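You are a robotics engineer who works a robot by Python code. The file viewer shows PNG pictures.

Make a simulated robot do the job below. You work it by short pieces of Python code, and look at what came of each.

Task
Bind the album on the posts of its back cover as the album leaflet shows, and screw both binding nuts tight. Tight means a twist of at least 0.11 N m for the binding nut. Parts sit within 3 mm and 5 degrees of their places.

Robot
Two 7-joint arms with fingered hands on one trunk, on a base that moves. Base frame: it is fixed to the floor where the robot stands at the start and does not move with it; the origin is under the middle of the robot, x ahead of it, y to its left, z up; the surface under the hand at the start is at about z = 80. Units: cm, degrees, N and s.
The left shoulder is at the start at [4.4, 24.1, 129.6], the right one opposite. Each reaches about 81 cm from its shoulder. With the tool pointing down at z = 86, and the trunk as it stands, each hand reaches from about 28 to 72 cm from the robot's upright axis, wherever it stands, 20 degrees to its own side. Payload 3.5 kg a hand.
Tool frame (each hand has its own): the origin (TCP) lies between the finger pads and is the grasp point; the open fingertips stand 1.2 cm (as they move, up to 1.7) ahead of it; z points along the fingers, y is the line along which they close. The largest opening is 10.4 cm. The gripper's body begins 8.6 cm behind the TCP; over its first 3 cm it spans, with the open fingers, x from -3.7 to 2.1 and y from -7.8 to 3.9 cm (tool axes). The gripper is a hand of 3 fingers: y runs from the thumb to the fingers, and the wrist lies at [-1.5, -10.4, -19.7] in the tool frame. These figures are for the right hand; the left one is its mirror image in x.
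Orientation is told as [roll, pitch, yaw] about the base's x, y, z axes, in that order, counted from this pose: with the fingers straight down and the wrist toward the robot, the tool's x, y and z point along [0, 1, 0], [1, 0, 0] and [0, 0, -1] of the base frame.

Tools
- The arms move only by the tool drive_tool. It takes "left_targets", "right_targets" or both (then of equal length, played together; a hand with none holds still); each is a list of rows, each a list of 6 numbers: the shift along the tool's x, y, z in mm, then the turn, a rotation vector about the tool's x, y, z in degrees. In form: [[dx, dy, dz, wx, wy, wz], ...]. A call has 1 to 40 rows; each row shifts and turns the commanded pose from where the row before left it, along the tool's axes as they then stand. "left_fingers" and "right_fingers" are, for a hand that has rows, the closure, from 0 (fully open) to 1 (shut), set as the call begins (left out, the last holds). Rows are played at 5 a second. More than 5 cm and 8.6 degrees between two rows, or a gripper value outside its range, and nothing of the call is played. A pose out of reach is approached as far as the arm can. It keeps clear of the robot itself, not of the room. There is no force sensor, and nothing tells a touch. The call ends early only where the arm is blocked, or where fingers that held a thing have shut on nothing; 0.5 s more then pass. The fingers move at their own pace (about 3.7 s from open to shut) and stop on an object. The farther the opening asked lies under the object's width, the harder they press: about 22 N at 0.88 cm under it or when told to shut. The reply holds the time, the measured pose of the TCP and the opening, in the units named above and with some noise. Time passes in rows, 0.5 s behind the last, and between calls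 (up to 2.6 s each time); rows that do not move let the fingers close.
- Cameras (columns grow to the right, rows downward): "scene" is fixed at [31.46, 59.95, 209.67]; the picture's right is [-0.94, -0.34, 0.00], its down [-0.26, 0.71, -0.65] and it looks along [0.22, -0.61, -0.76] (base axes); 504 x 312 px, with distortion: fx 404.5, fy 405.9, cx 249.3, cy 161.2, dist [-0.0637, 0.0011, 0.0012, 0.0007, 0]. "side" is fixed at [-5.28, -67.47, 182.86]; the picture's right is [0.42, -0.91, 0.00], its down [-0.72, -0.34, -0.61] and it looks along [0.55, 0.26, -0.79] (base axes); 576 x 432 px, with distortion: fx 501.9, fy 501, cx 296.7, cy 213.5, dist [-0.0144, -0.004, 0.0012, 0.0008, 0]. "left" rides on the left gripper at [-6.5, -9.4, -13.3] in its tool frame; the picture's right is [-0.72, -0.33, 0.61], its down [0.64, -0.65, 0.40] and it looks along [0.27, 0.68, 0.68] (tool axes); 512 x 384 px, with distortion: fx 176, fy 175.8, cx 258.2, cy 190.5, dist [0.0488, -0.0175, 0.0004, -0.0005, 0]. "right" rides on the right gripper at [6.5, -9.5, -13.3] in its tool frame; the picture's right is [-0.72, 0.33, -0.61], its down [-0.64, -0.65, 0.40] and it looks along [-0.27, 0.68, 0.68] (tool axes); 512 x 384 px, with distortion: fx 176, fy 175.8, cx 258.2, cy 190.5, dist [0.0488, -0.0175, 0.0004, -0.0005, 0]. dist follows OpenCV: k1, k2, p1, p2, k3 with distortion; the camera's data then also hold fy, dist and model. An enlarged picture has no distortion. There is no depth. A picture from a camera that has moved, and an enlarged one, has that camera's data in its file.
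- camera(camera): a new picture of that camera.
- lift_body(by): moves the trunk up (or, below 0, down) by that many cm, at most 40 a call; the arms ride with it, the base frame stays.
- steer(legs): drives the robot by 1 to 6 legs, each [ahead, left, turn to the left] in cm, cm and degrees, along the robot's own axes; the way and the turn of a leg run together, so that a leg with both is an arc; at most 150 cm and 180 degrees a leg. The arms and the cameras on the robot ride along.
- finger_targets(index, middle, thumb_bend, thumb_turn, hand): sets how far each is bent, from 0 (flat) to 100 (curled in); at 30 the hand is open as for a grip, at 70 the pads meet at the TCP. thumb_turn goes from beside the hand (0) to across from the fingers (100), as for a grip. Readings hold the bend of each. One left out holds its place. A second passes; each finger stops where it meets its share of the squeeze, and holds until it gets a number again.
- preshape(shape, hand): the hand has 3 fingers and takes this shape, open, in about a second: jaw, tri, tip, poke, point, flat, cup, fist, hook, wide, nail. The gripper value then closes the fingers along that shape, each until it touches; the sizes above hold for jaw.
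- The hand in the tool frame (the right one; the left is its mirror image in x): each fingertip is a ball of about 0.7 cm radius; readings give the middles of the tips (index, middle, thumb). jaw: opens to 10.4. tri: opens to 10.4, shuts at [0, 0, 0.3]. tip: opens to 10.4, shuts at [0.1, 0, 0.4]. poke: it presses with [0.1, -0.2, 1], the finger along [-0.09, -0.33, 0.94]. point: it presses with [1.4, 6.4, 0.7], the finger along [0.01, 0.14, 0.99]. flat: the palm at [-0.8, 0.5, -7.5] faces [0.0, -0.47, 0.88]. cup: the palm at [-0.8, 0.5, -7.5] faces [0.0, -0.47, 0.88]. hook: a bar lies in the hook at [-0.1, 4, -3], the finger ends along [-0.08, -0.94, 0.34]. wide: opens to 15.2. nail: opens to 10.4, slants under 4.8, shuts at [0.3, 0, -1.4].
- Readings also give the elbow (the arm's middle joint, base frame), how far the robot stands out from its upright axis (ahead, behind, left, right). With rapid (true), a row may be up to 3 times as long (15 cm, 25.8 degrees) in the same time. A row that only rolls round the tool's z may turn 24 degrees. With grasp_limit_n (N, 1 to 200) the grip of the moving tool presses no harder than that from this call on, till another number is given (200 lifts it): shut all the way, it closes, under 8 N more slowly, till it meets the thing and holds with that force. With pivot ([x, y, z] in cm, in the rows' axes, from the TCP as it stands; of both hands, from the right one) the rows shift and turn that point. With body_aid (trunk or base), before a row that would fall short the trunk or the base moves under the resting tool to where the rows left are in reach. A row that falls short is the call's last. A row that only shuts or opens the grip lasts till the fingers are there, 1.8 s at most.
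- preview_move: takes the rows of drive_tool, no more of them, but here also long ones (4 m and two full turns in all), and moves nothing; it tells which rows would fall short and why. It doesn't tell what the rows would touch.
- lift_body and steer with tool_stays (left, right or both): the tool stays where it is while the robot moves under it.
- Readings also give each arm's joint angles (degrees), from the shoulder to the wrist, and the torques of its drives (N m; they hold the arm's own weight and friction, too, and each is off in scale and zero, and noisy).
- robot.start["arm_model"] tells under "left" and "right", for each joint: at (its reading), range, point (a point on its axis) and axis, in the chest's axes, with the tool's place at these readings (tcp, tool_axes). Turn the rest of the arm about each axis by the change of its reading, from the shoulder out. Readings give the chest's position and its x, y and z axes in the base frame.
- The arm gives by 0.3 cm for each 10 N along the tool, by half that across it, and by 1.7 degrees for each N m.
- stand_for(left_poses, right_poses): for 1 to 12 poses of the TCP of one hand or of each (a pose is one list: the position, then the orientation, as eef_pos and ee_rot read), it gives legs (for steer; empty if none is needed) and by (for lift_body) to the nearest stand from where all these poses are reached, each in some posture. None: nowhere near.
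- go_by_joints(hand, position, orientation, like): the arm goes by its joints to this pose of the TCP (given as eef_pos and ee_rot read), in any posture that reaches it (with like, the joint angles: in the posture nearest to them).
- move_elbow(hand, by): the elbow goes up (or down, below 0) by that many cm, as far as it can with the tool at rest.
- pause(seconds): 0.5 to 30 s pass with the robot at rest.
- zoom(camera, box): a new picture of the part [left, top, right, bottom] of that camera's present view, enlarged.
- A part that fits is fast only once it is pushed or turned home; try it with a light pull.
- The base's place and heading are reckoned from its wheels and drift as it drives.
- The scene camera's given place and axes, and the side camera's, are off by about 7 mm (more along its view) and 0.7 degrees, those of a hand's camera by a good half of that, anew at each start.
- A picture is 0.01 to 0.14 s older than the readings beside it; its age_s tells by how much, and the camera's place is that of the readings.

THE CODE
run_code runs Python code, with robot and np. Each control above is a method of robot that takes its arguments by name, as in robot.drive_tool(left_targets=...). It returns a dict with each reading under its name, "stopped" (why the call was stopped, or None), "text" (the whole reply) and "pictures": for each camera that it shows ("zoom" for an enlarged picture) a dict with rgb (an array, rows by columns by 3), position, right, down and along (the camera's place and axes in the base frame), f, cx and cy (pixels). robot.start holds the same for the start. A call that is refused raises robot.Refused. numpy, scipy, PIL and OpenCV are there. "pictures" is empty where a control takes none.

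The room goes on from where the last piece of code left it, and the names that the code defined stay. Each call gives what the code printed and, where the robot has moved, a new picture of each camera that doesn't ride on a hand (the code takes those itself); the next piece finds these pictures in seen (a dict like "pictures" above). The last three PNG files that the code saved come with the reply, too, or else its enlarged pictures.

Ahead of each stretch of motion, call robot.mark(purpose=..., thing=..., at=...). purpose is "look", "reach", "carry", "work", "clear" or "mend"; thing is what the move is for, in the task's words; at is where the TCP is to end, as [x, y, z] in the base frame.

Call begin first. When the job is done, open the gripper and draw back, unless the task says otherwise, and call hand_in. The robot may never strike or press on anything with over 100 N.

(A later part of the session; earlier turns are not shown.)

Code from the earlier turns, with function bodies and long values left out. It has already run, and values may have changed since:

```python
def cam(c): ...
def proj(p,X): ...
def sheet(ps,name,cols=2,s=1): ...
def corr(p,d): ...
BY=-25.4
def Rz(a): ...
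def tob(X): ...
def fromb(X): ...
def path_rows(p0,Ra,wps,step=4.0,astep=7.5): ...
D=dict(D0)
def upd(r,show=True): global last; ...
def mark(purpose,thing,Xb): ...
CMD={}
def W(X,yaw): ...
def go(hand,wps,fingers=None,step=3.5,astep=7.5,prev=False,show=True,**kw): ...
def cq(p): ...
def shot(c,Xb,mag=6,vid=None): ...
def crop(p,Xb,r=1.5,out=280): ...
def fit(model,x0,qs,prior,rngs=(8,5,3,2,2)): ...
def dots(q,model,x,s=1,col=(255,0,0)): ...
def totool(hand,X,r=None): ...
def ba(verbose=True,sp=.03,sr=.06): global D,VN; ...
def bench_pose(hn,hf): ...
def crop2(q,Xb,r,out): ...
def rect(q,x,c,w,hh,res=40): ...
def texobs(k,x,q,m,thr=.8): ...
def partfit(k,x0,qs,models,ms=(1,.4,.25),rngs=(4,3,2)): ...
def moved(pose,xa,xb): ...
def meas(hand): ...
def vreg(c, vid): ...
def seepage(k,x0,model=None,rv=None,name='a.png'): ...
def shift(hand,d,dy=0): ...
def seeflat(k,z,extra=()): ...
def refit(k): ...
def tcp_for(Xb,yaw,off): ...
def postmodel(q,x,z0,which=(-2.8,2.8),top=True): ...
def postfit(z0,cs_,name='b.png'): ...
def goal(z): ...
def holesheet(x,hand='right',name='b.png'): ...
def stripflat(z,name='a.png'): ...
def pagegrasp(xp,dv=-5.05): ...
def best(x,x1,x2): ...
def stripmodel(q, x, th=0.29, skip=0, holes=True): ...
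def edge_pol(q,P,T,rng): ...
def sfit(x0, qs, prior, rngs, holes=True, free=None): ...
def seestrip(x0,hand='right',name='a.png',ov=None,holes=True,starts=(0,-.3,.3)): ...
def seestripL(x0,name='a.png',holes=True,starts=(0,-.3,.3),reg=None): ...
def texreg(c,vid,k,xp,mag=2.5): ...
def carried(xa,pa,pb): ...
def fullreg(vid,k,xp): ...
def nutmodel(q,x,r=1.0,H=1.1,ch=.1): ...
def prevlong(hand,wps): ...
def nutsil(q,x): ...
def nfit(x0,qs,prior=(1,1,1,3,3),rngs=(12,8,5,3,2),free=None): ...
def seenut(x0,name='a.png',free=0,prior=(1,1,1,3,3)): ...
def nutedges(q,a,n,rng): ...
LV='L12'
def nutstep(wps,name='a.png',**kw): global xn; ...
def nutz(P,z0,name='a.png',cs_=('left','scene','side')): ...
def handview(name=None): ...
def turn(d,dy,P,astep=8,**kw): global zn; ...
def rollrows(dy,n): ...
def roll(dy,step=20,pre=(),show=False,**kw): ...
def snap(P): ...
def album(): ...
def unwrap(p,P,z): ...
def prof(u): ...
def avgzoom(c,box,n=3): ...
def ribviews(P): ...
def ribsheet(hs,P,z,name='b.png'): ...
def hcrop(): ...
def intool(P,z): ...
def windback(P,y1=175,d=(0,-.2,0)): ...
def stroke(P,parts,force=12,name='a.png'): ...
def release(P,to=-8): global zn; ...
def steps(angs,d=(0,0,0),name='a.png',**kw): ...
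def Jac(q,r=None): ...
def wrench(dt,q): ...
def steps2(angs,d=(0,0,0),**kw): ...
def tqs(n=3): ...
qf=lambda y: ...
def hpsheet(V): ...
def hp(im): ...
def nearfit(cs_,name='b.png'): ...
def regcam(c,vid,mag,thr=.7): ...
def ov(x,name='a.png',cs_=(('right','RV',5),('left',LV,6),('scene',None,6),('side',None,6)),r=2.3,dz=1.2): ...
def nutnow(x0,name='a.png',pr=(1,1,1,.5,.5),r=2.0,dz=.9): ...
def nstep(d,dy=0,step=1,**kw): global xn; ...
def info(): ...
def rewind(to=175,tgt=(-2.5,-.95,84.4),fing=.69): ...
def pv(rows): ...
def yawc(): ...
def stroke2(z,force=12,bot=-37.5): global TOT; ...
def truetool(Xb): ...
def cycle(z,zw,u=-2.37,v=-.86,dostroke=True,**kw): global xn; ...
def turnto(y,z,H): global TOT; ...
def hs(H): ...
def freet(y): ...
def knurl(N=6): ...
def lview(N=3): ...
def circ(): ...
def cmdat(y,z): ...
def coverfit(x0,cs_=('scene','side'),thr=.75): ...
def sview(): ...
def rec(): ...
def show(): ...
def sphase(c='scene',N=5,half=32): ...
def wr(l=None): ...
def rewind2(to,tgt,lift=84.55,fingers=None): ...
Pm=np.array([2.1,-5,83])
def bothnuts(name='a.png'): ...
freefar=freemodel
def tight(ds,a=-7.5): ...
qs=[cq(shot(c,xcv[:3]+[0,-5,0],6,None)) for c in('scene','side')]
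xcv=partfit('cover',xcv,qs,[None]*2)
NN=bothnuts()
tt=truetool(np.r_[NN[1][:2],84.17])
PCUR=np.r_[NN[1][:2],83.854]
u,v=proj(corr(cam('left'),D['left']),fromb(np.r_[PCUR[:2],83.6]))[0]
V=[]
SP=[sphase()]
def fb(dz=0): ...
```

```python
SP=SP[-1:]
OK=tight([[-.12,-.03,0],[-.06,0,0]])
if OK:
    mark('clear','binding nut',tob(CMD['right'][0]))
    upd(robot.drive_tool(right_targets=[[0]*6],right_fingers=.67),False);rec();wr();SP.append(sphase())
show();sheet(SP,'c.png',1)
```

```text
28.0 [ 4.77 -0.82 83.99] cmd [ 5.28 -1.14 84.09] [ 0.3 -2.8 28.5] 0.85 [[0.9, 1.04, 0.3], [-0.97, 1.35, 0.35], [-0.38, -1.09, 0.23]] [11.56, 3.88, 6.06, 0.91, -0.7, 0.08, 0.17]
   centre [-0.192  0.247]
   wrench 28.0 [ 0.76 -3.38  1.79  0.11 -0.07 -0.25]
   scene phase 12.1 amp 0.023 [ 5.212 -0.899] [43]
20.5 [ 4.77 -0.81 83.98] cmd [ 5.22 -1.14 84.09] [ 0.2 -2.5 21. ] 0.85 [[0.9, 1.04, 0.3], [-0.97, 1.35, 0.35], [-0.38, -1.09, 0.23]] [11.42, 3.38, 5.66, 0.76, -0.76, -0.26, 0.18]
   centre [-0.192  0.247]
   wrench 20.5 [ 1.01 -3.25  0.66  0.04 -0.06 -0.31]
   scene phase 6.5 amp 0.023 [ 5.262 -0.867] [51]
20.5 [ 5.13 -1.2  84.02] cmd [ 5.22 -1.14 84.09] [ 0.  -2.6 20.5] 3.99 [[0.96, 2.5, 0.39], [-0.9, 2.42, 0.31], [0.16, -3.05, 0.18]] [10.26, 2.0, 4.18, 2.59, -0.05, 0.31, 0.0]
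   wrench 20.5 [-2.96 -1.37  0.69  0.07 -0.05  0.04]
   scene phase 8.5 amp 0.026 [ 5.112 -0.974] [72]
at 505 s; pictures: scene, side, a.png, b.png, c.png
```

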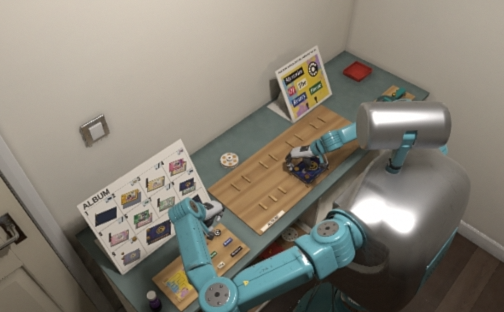

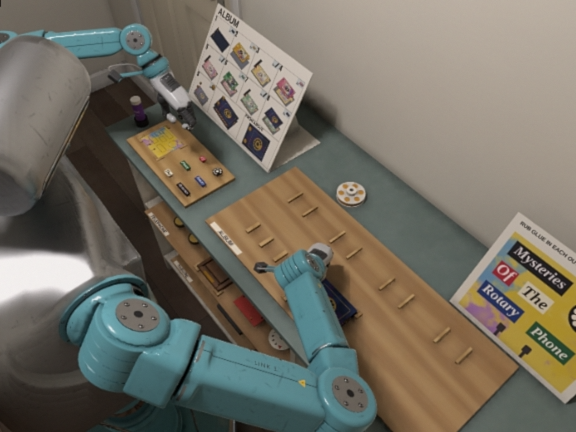

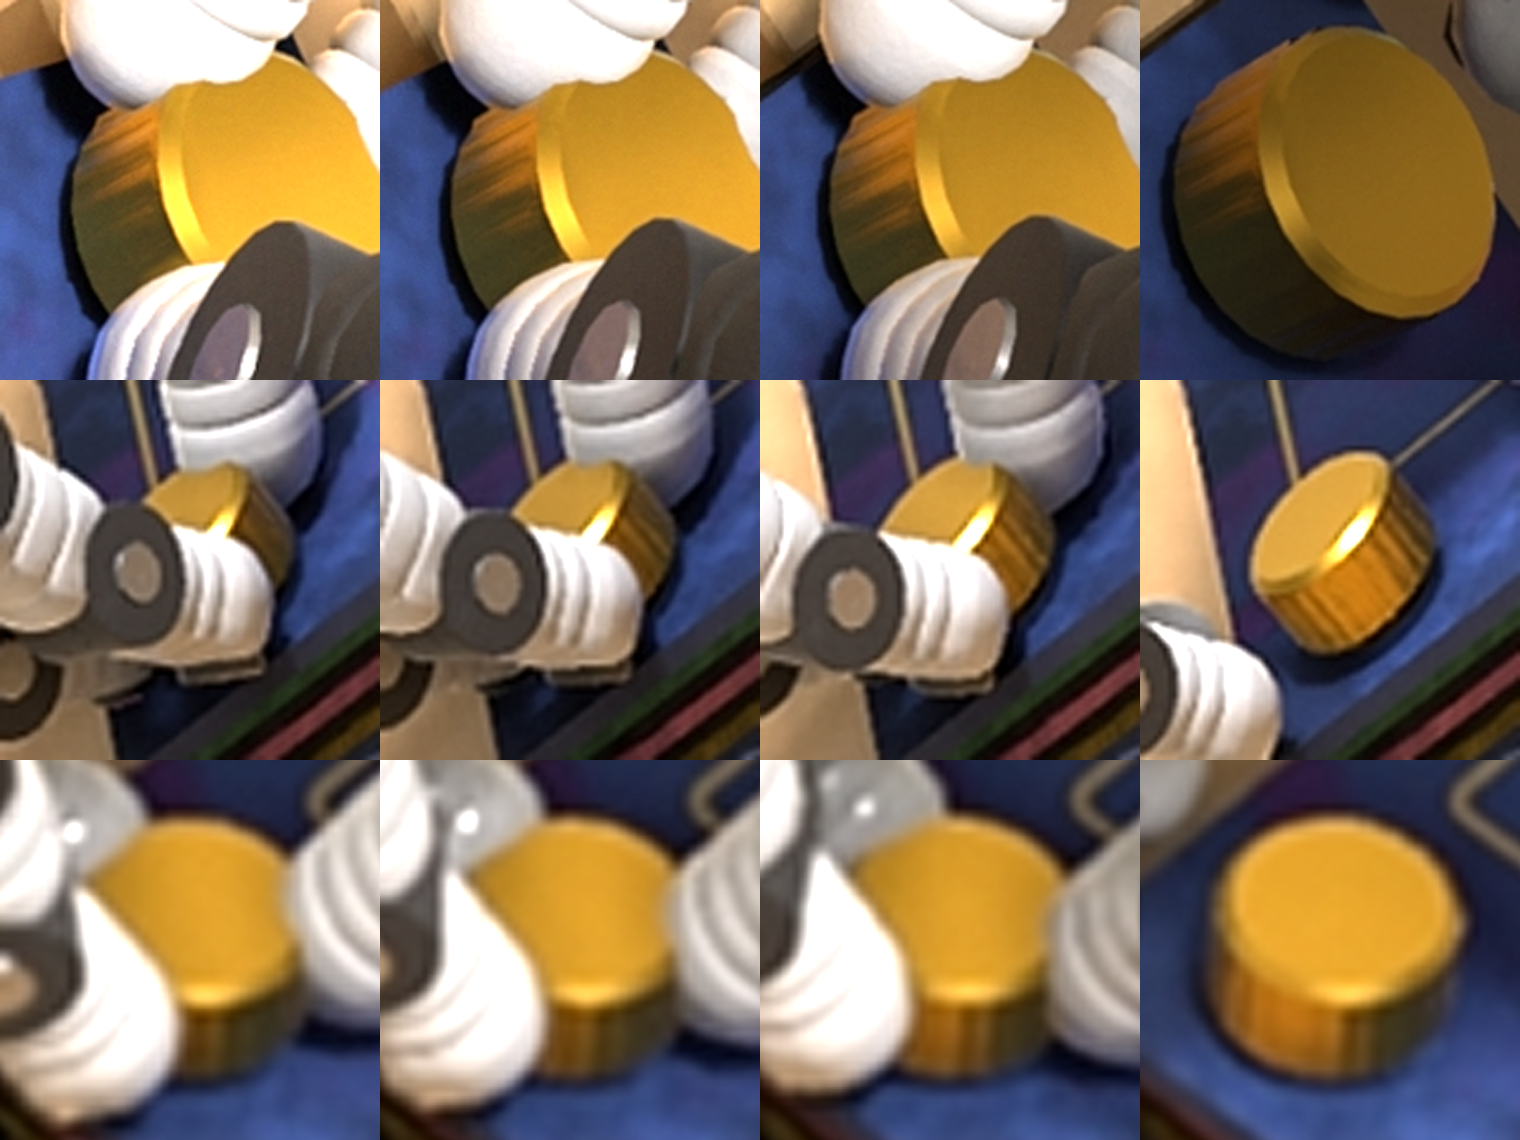

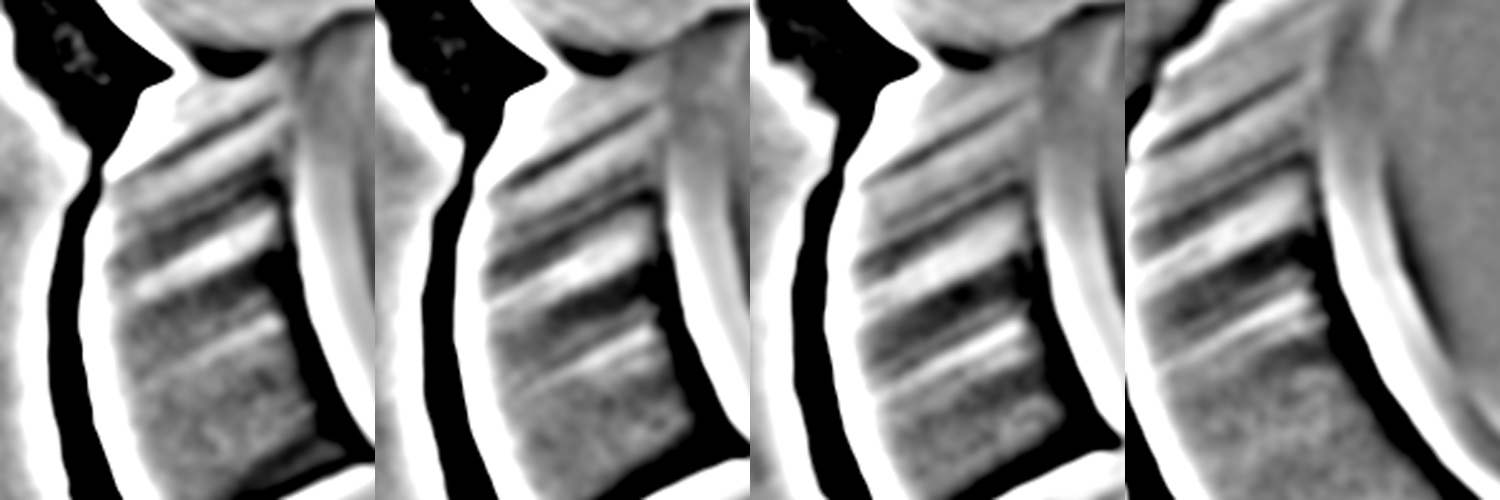

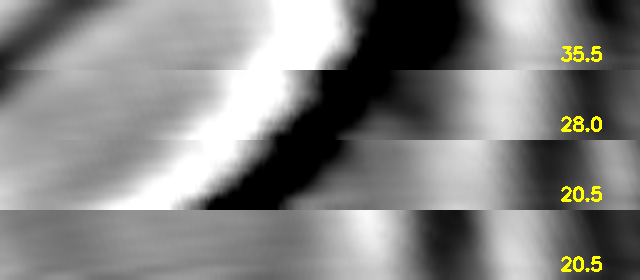

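```python
mark('clear','album',[0,-24,100])
go('right',[([5.22,-1.14,87.2],[0,-3,20.5],1.1)],show=False)
w=[W([4,-6,94],28),W([0,-24,100],35)]
rows=[list(map(float,r)) for r in path_rows(*CMD['right'],w,3.5,7.5)];print(pv(rows))
if 'every row' in pv(rows):
    upd(robot.drive_tool(right_targets=rows,right_fingers=.1,left_targets=[[0.]*6]*len(rows),left_fingers=.1));CMD['right']=w[-1]
qs=[cq(shot(c,xcv[:3]+[0,-5,0],6,None)) for c in('scene','side')]
xcv=partfit('cover',xcv,qs,[None]*2)
NN=bothnuts('b.png')
sheet([shot(c,Pm,6 if c!='right' else 3,None) for c in('left','scene','side','right')],'a.png',2)
```

```text
every row is in reach
left b [ 1.938 46.447 97.91 ] [  0.    0.2 -75.4] gap 9.53 q [69.5, 74.7, -67.1, 103.0, 111.9, -64.8, -54.5] elb [-25.  67. 119.]
right b [ -0.568 -24.23  100.17 ] [ 0.1 -0.3 34.7] gap 9.47 q [75.6, 92.6, -75.3, 115.2, 98.7, -48.0, -17.1] elb [-35. -39. 123.]
t 508.2 stopped None [14.12, -12.67, -26.2] [17.5, -14.46, 122.78]
cover tex [ 2.266 -0.889 82.937 -0.308 -0.063 -1.252] fin [ 2.268 -0.888 82.937 -0.309 -0.067 -1.259] n [11, 11] med 0.14 []
reg left 9 [-0.019 -0.017 -0.002 -0.006 -0.08  -0.034] 0.17
reg right 12 [-0.036  0.006 -0.032 -0.037 -0.045  0.017] 0.27
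[-0.44  -0.899 84.179] [47, 73, 71, 49] 0.36 on cover [-2.705 -0.076  1.245]
[ 5.148 -1.005 84.19 ] [48, 73, 71, 50] 0.2 on cover [ 2.884 -0.06   1.25 ]
at 508 s; pictures: scene, side, b.png, a.png
```

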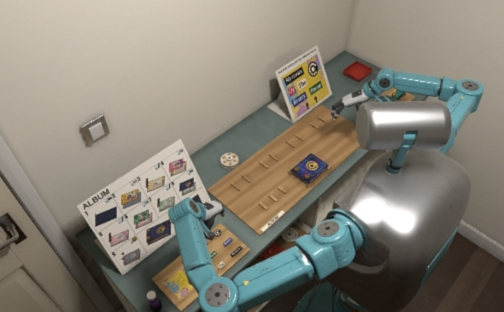

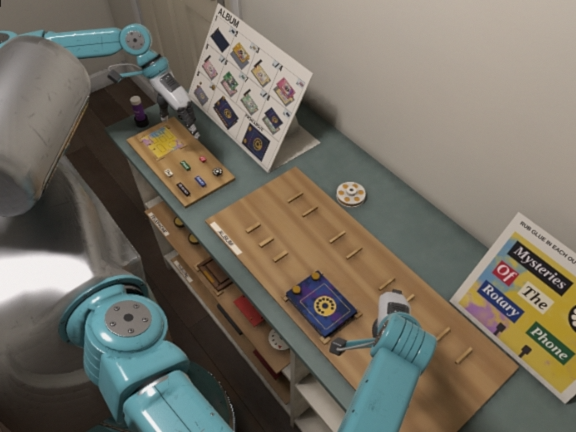

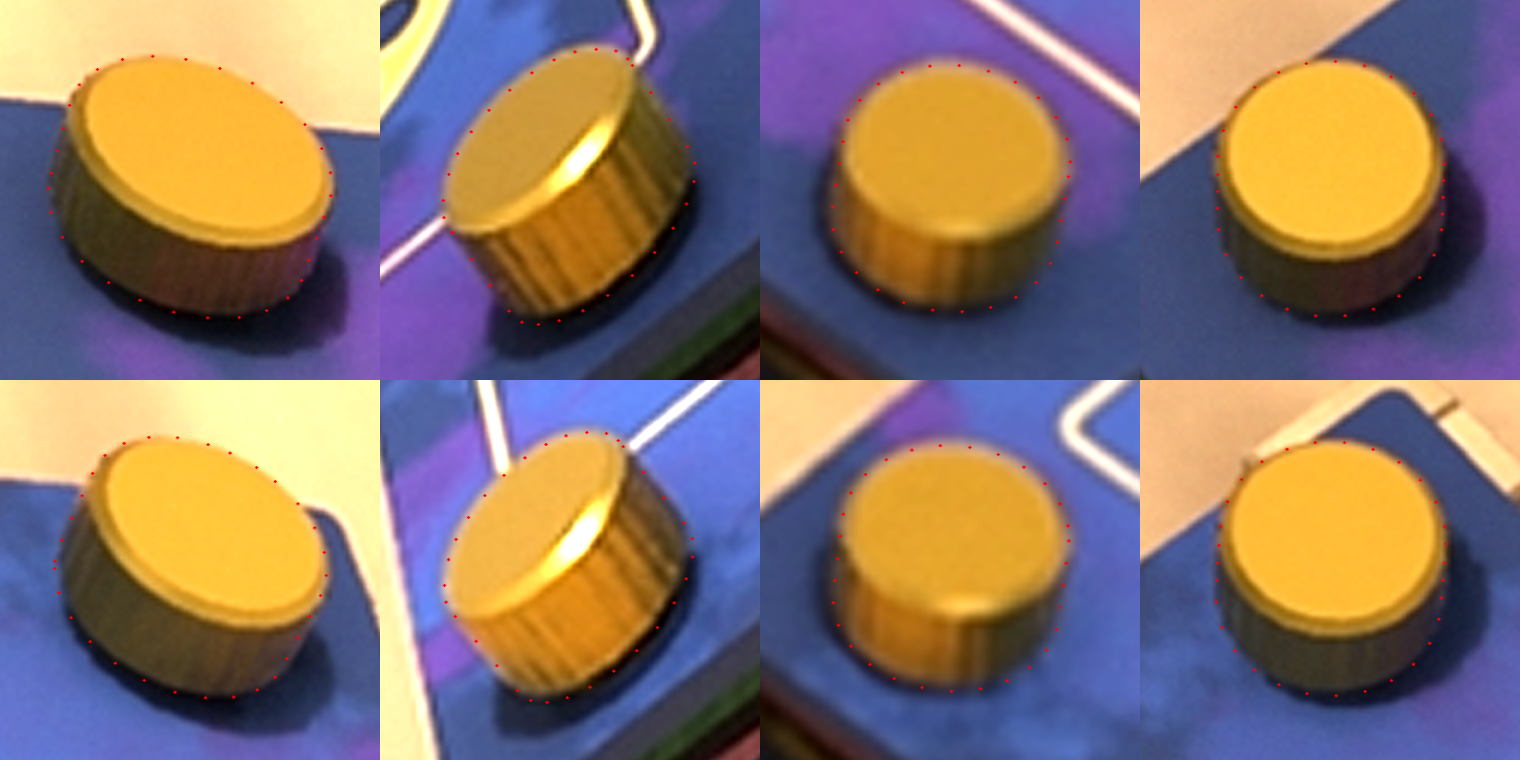

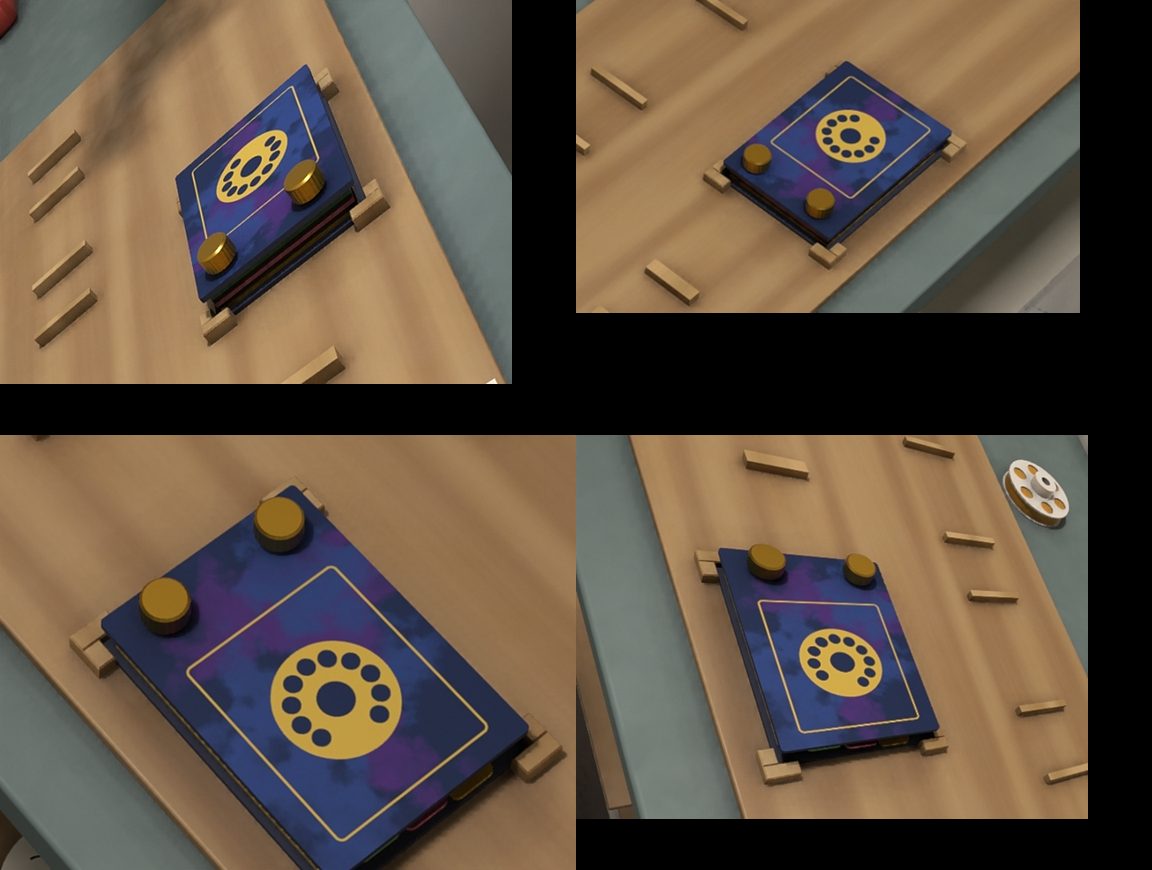

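```python
lf=robot.zoom(camera='side',box=[160,0,330,128])['pictures']['zoom'];lf2=robot.zoom(camera='side',box=[180,75,313,175])['pictures']['zoom']
a=np.array([2.3,.4,82.2]);b=np.array([2,-12.3,82.])
sheet([lf,lf2,np.clip(crop(shot('left',a,6,LV),a,5.5,500)['rgb']*2.2,0,255),np.clip(crop(shot('right',b,6,'RV'),b,5.5,500)['rgb']*2.2,0,255)],'a.png',2,1.3)
sheet([robot.start['pictures']['side'],cam('side'),robot.start['pictures']['scene'],cam('scene')],'b.png',2,1.3)
```

```text
at 508 s; pictures: a.png, b.png
```

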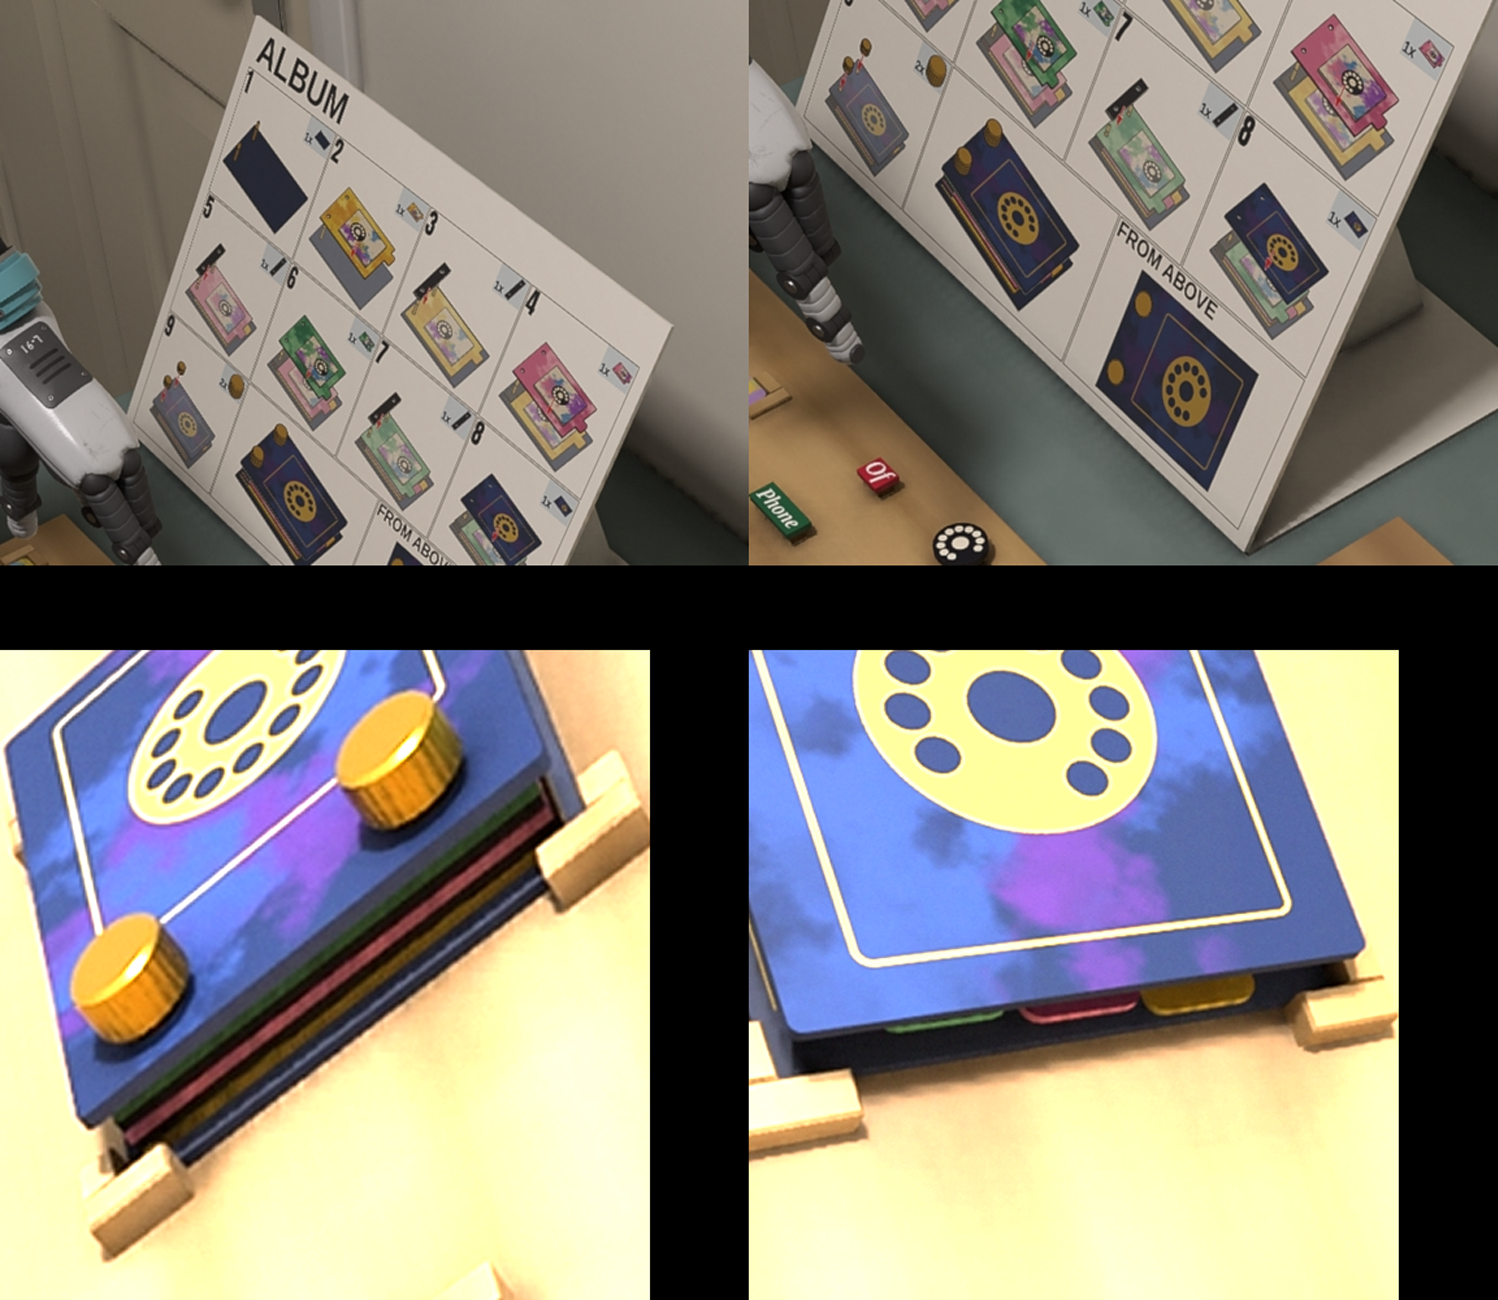

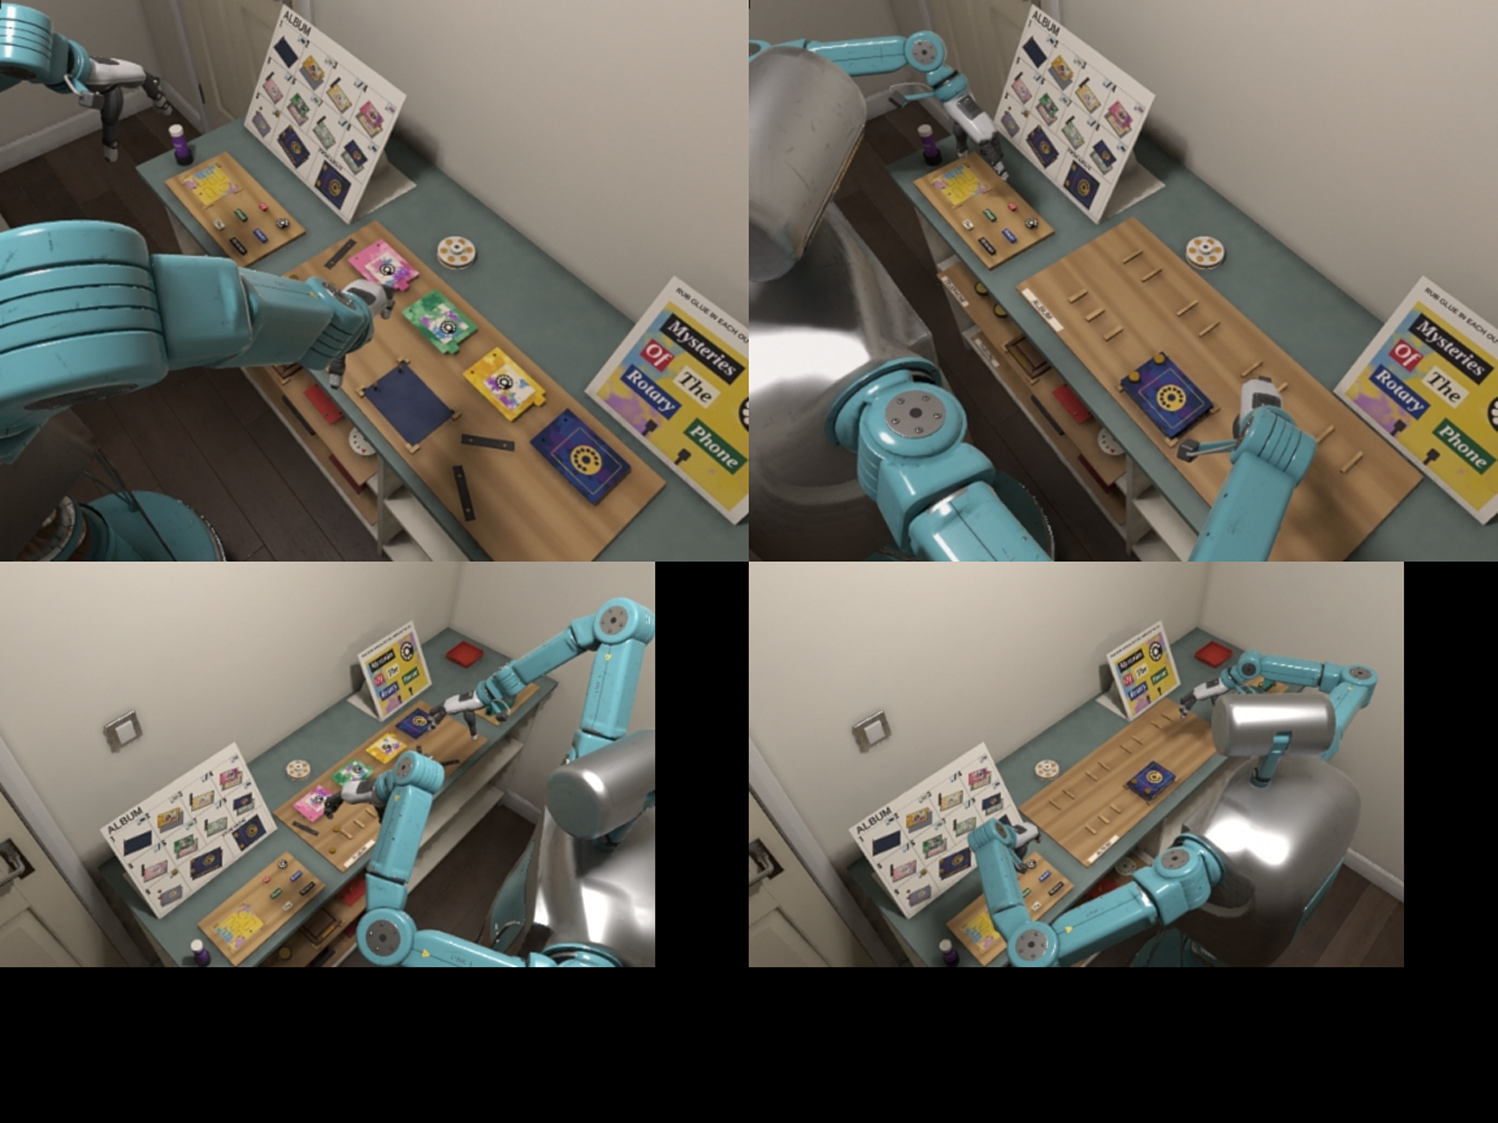

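Request:
hand_in()

```text
Handed in.
```

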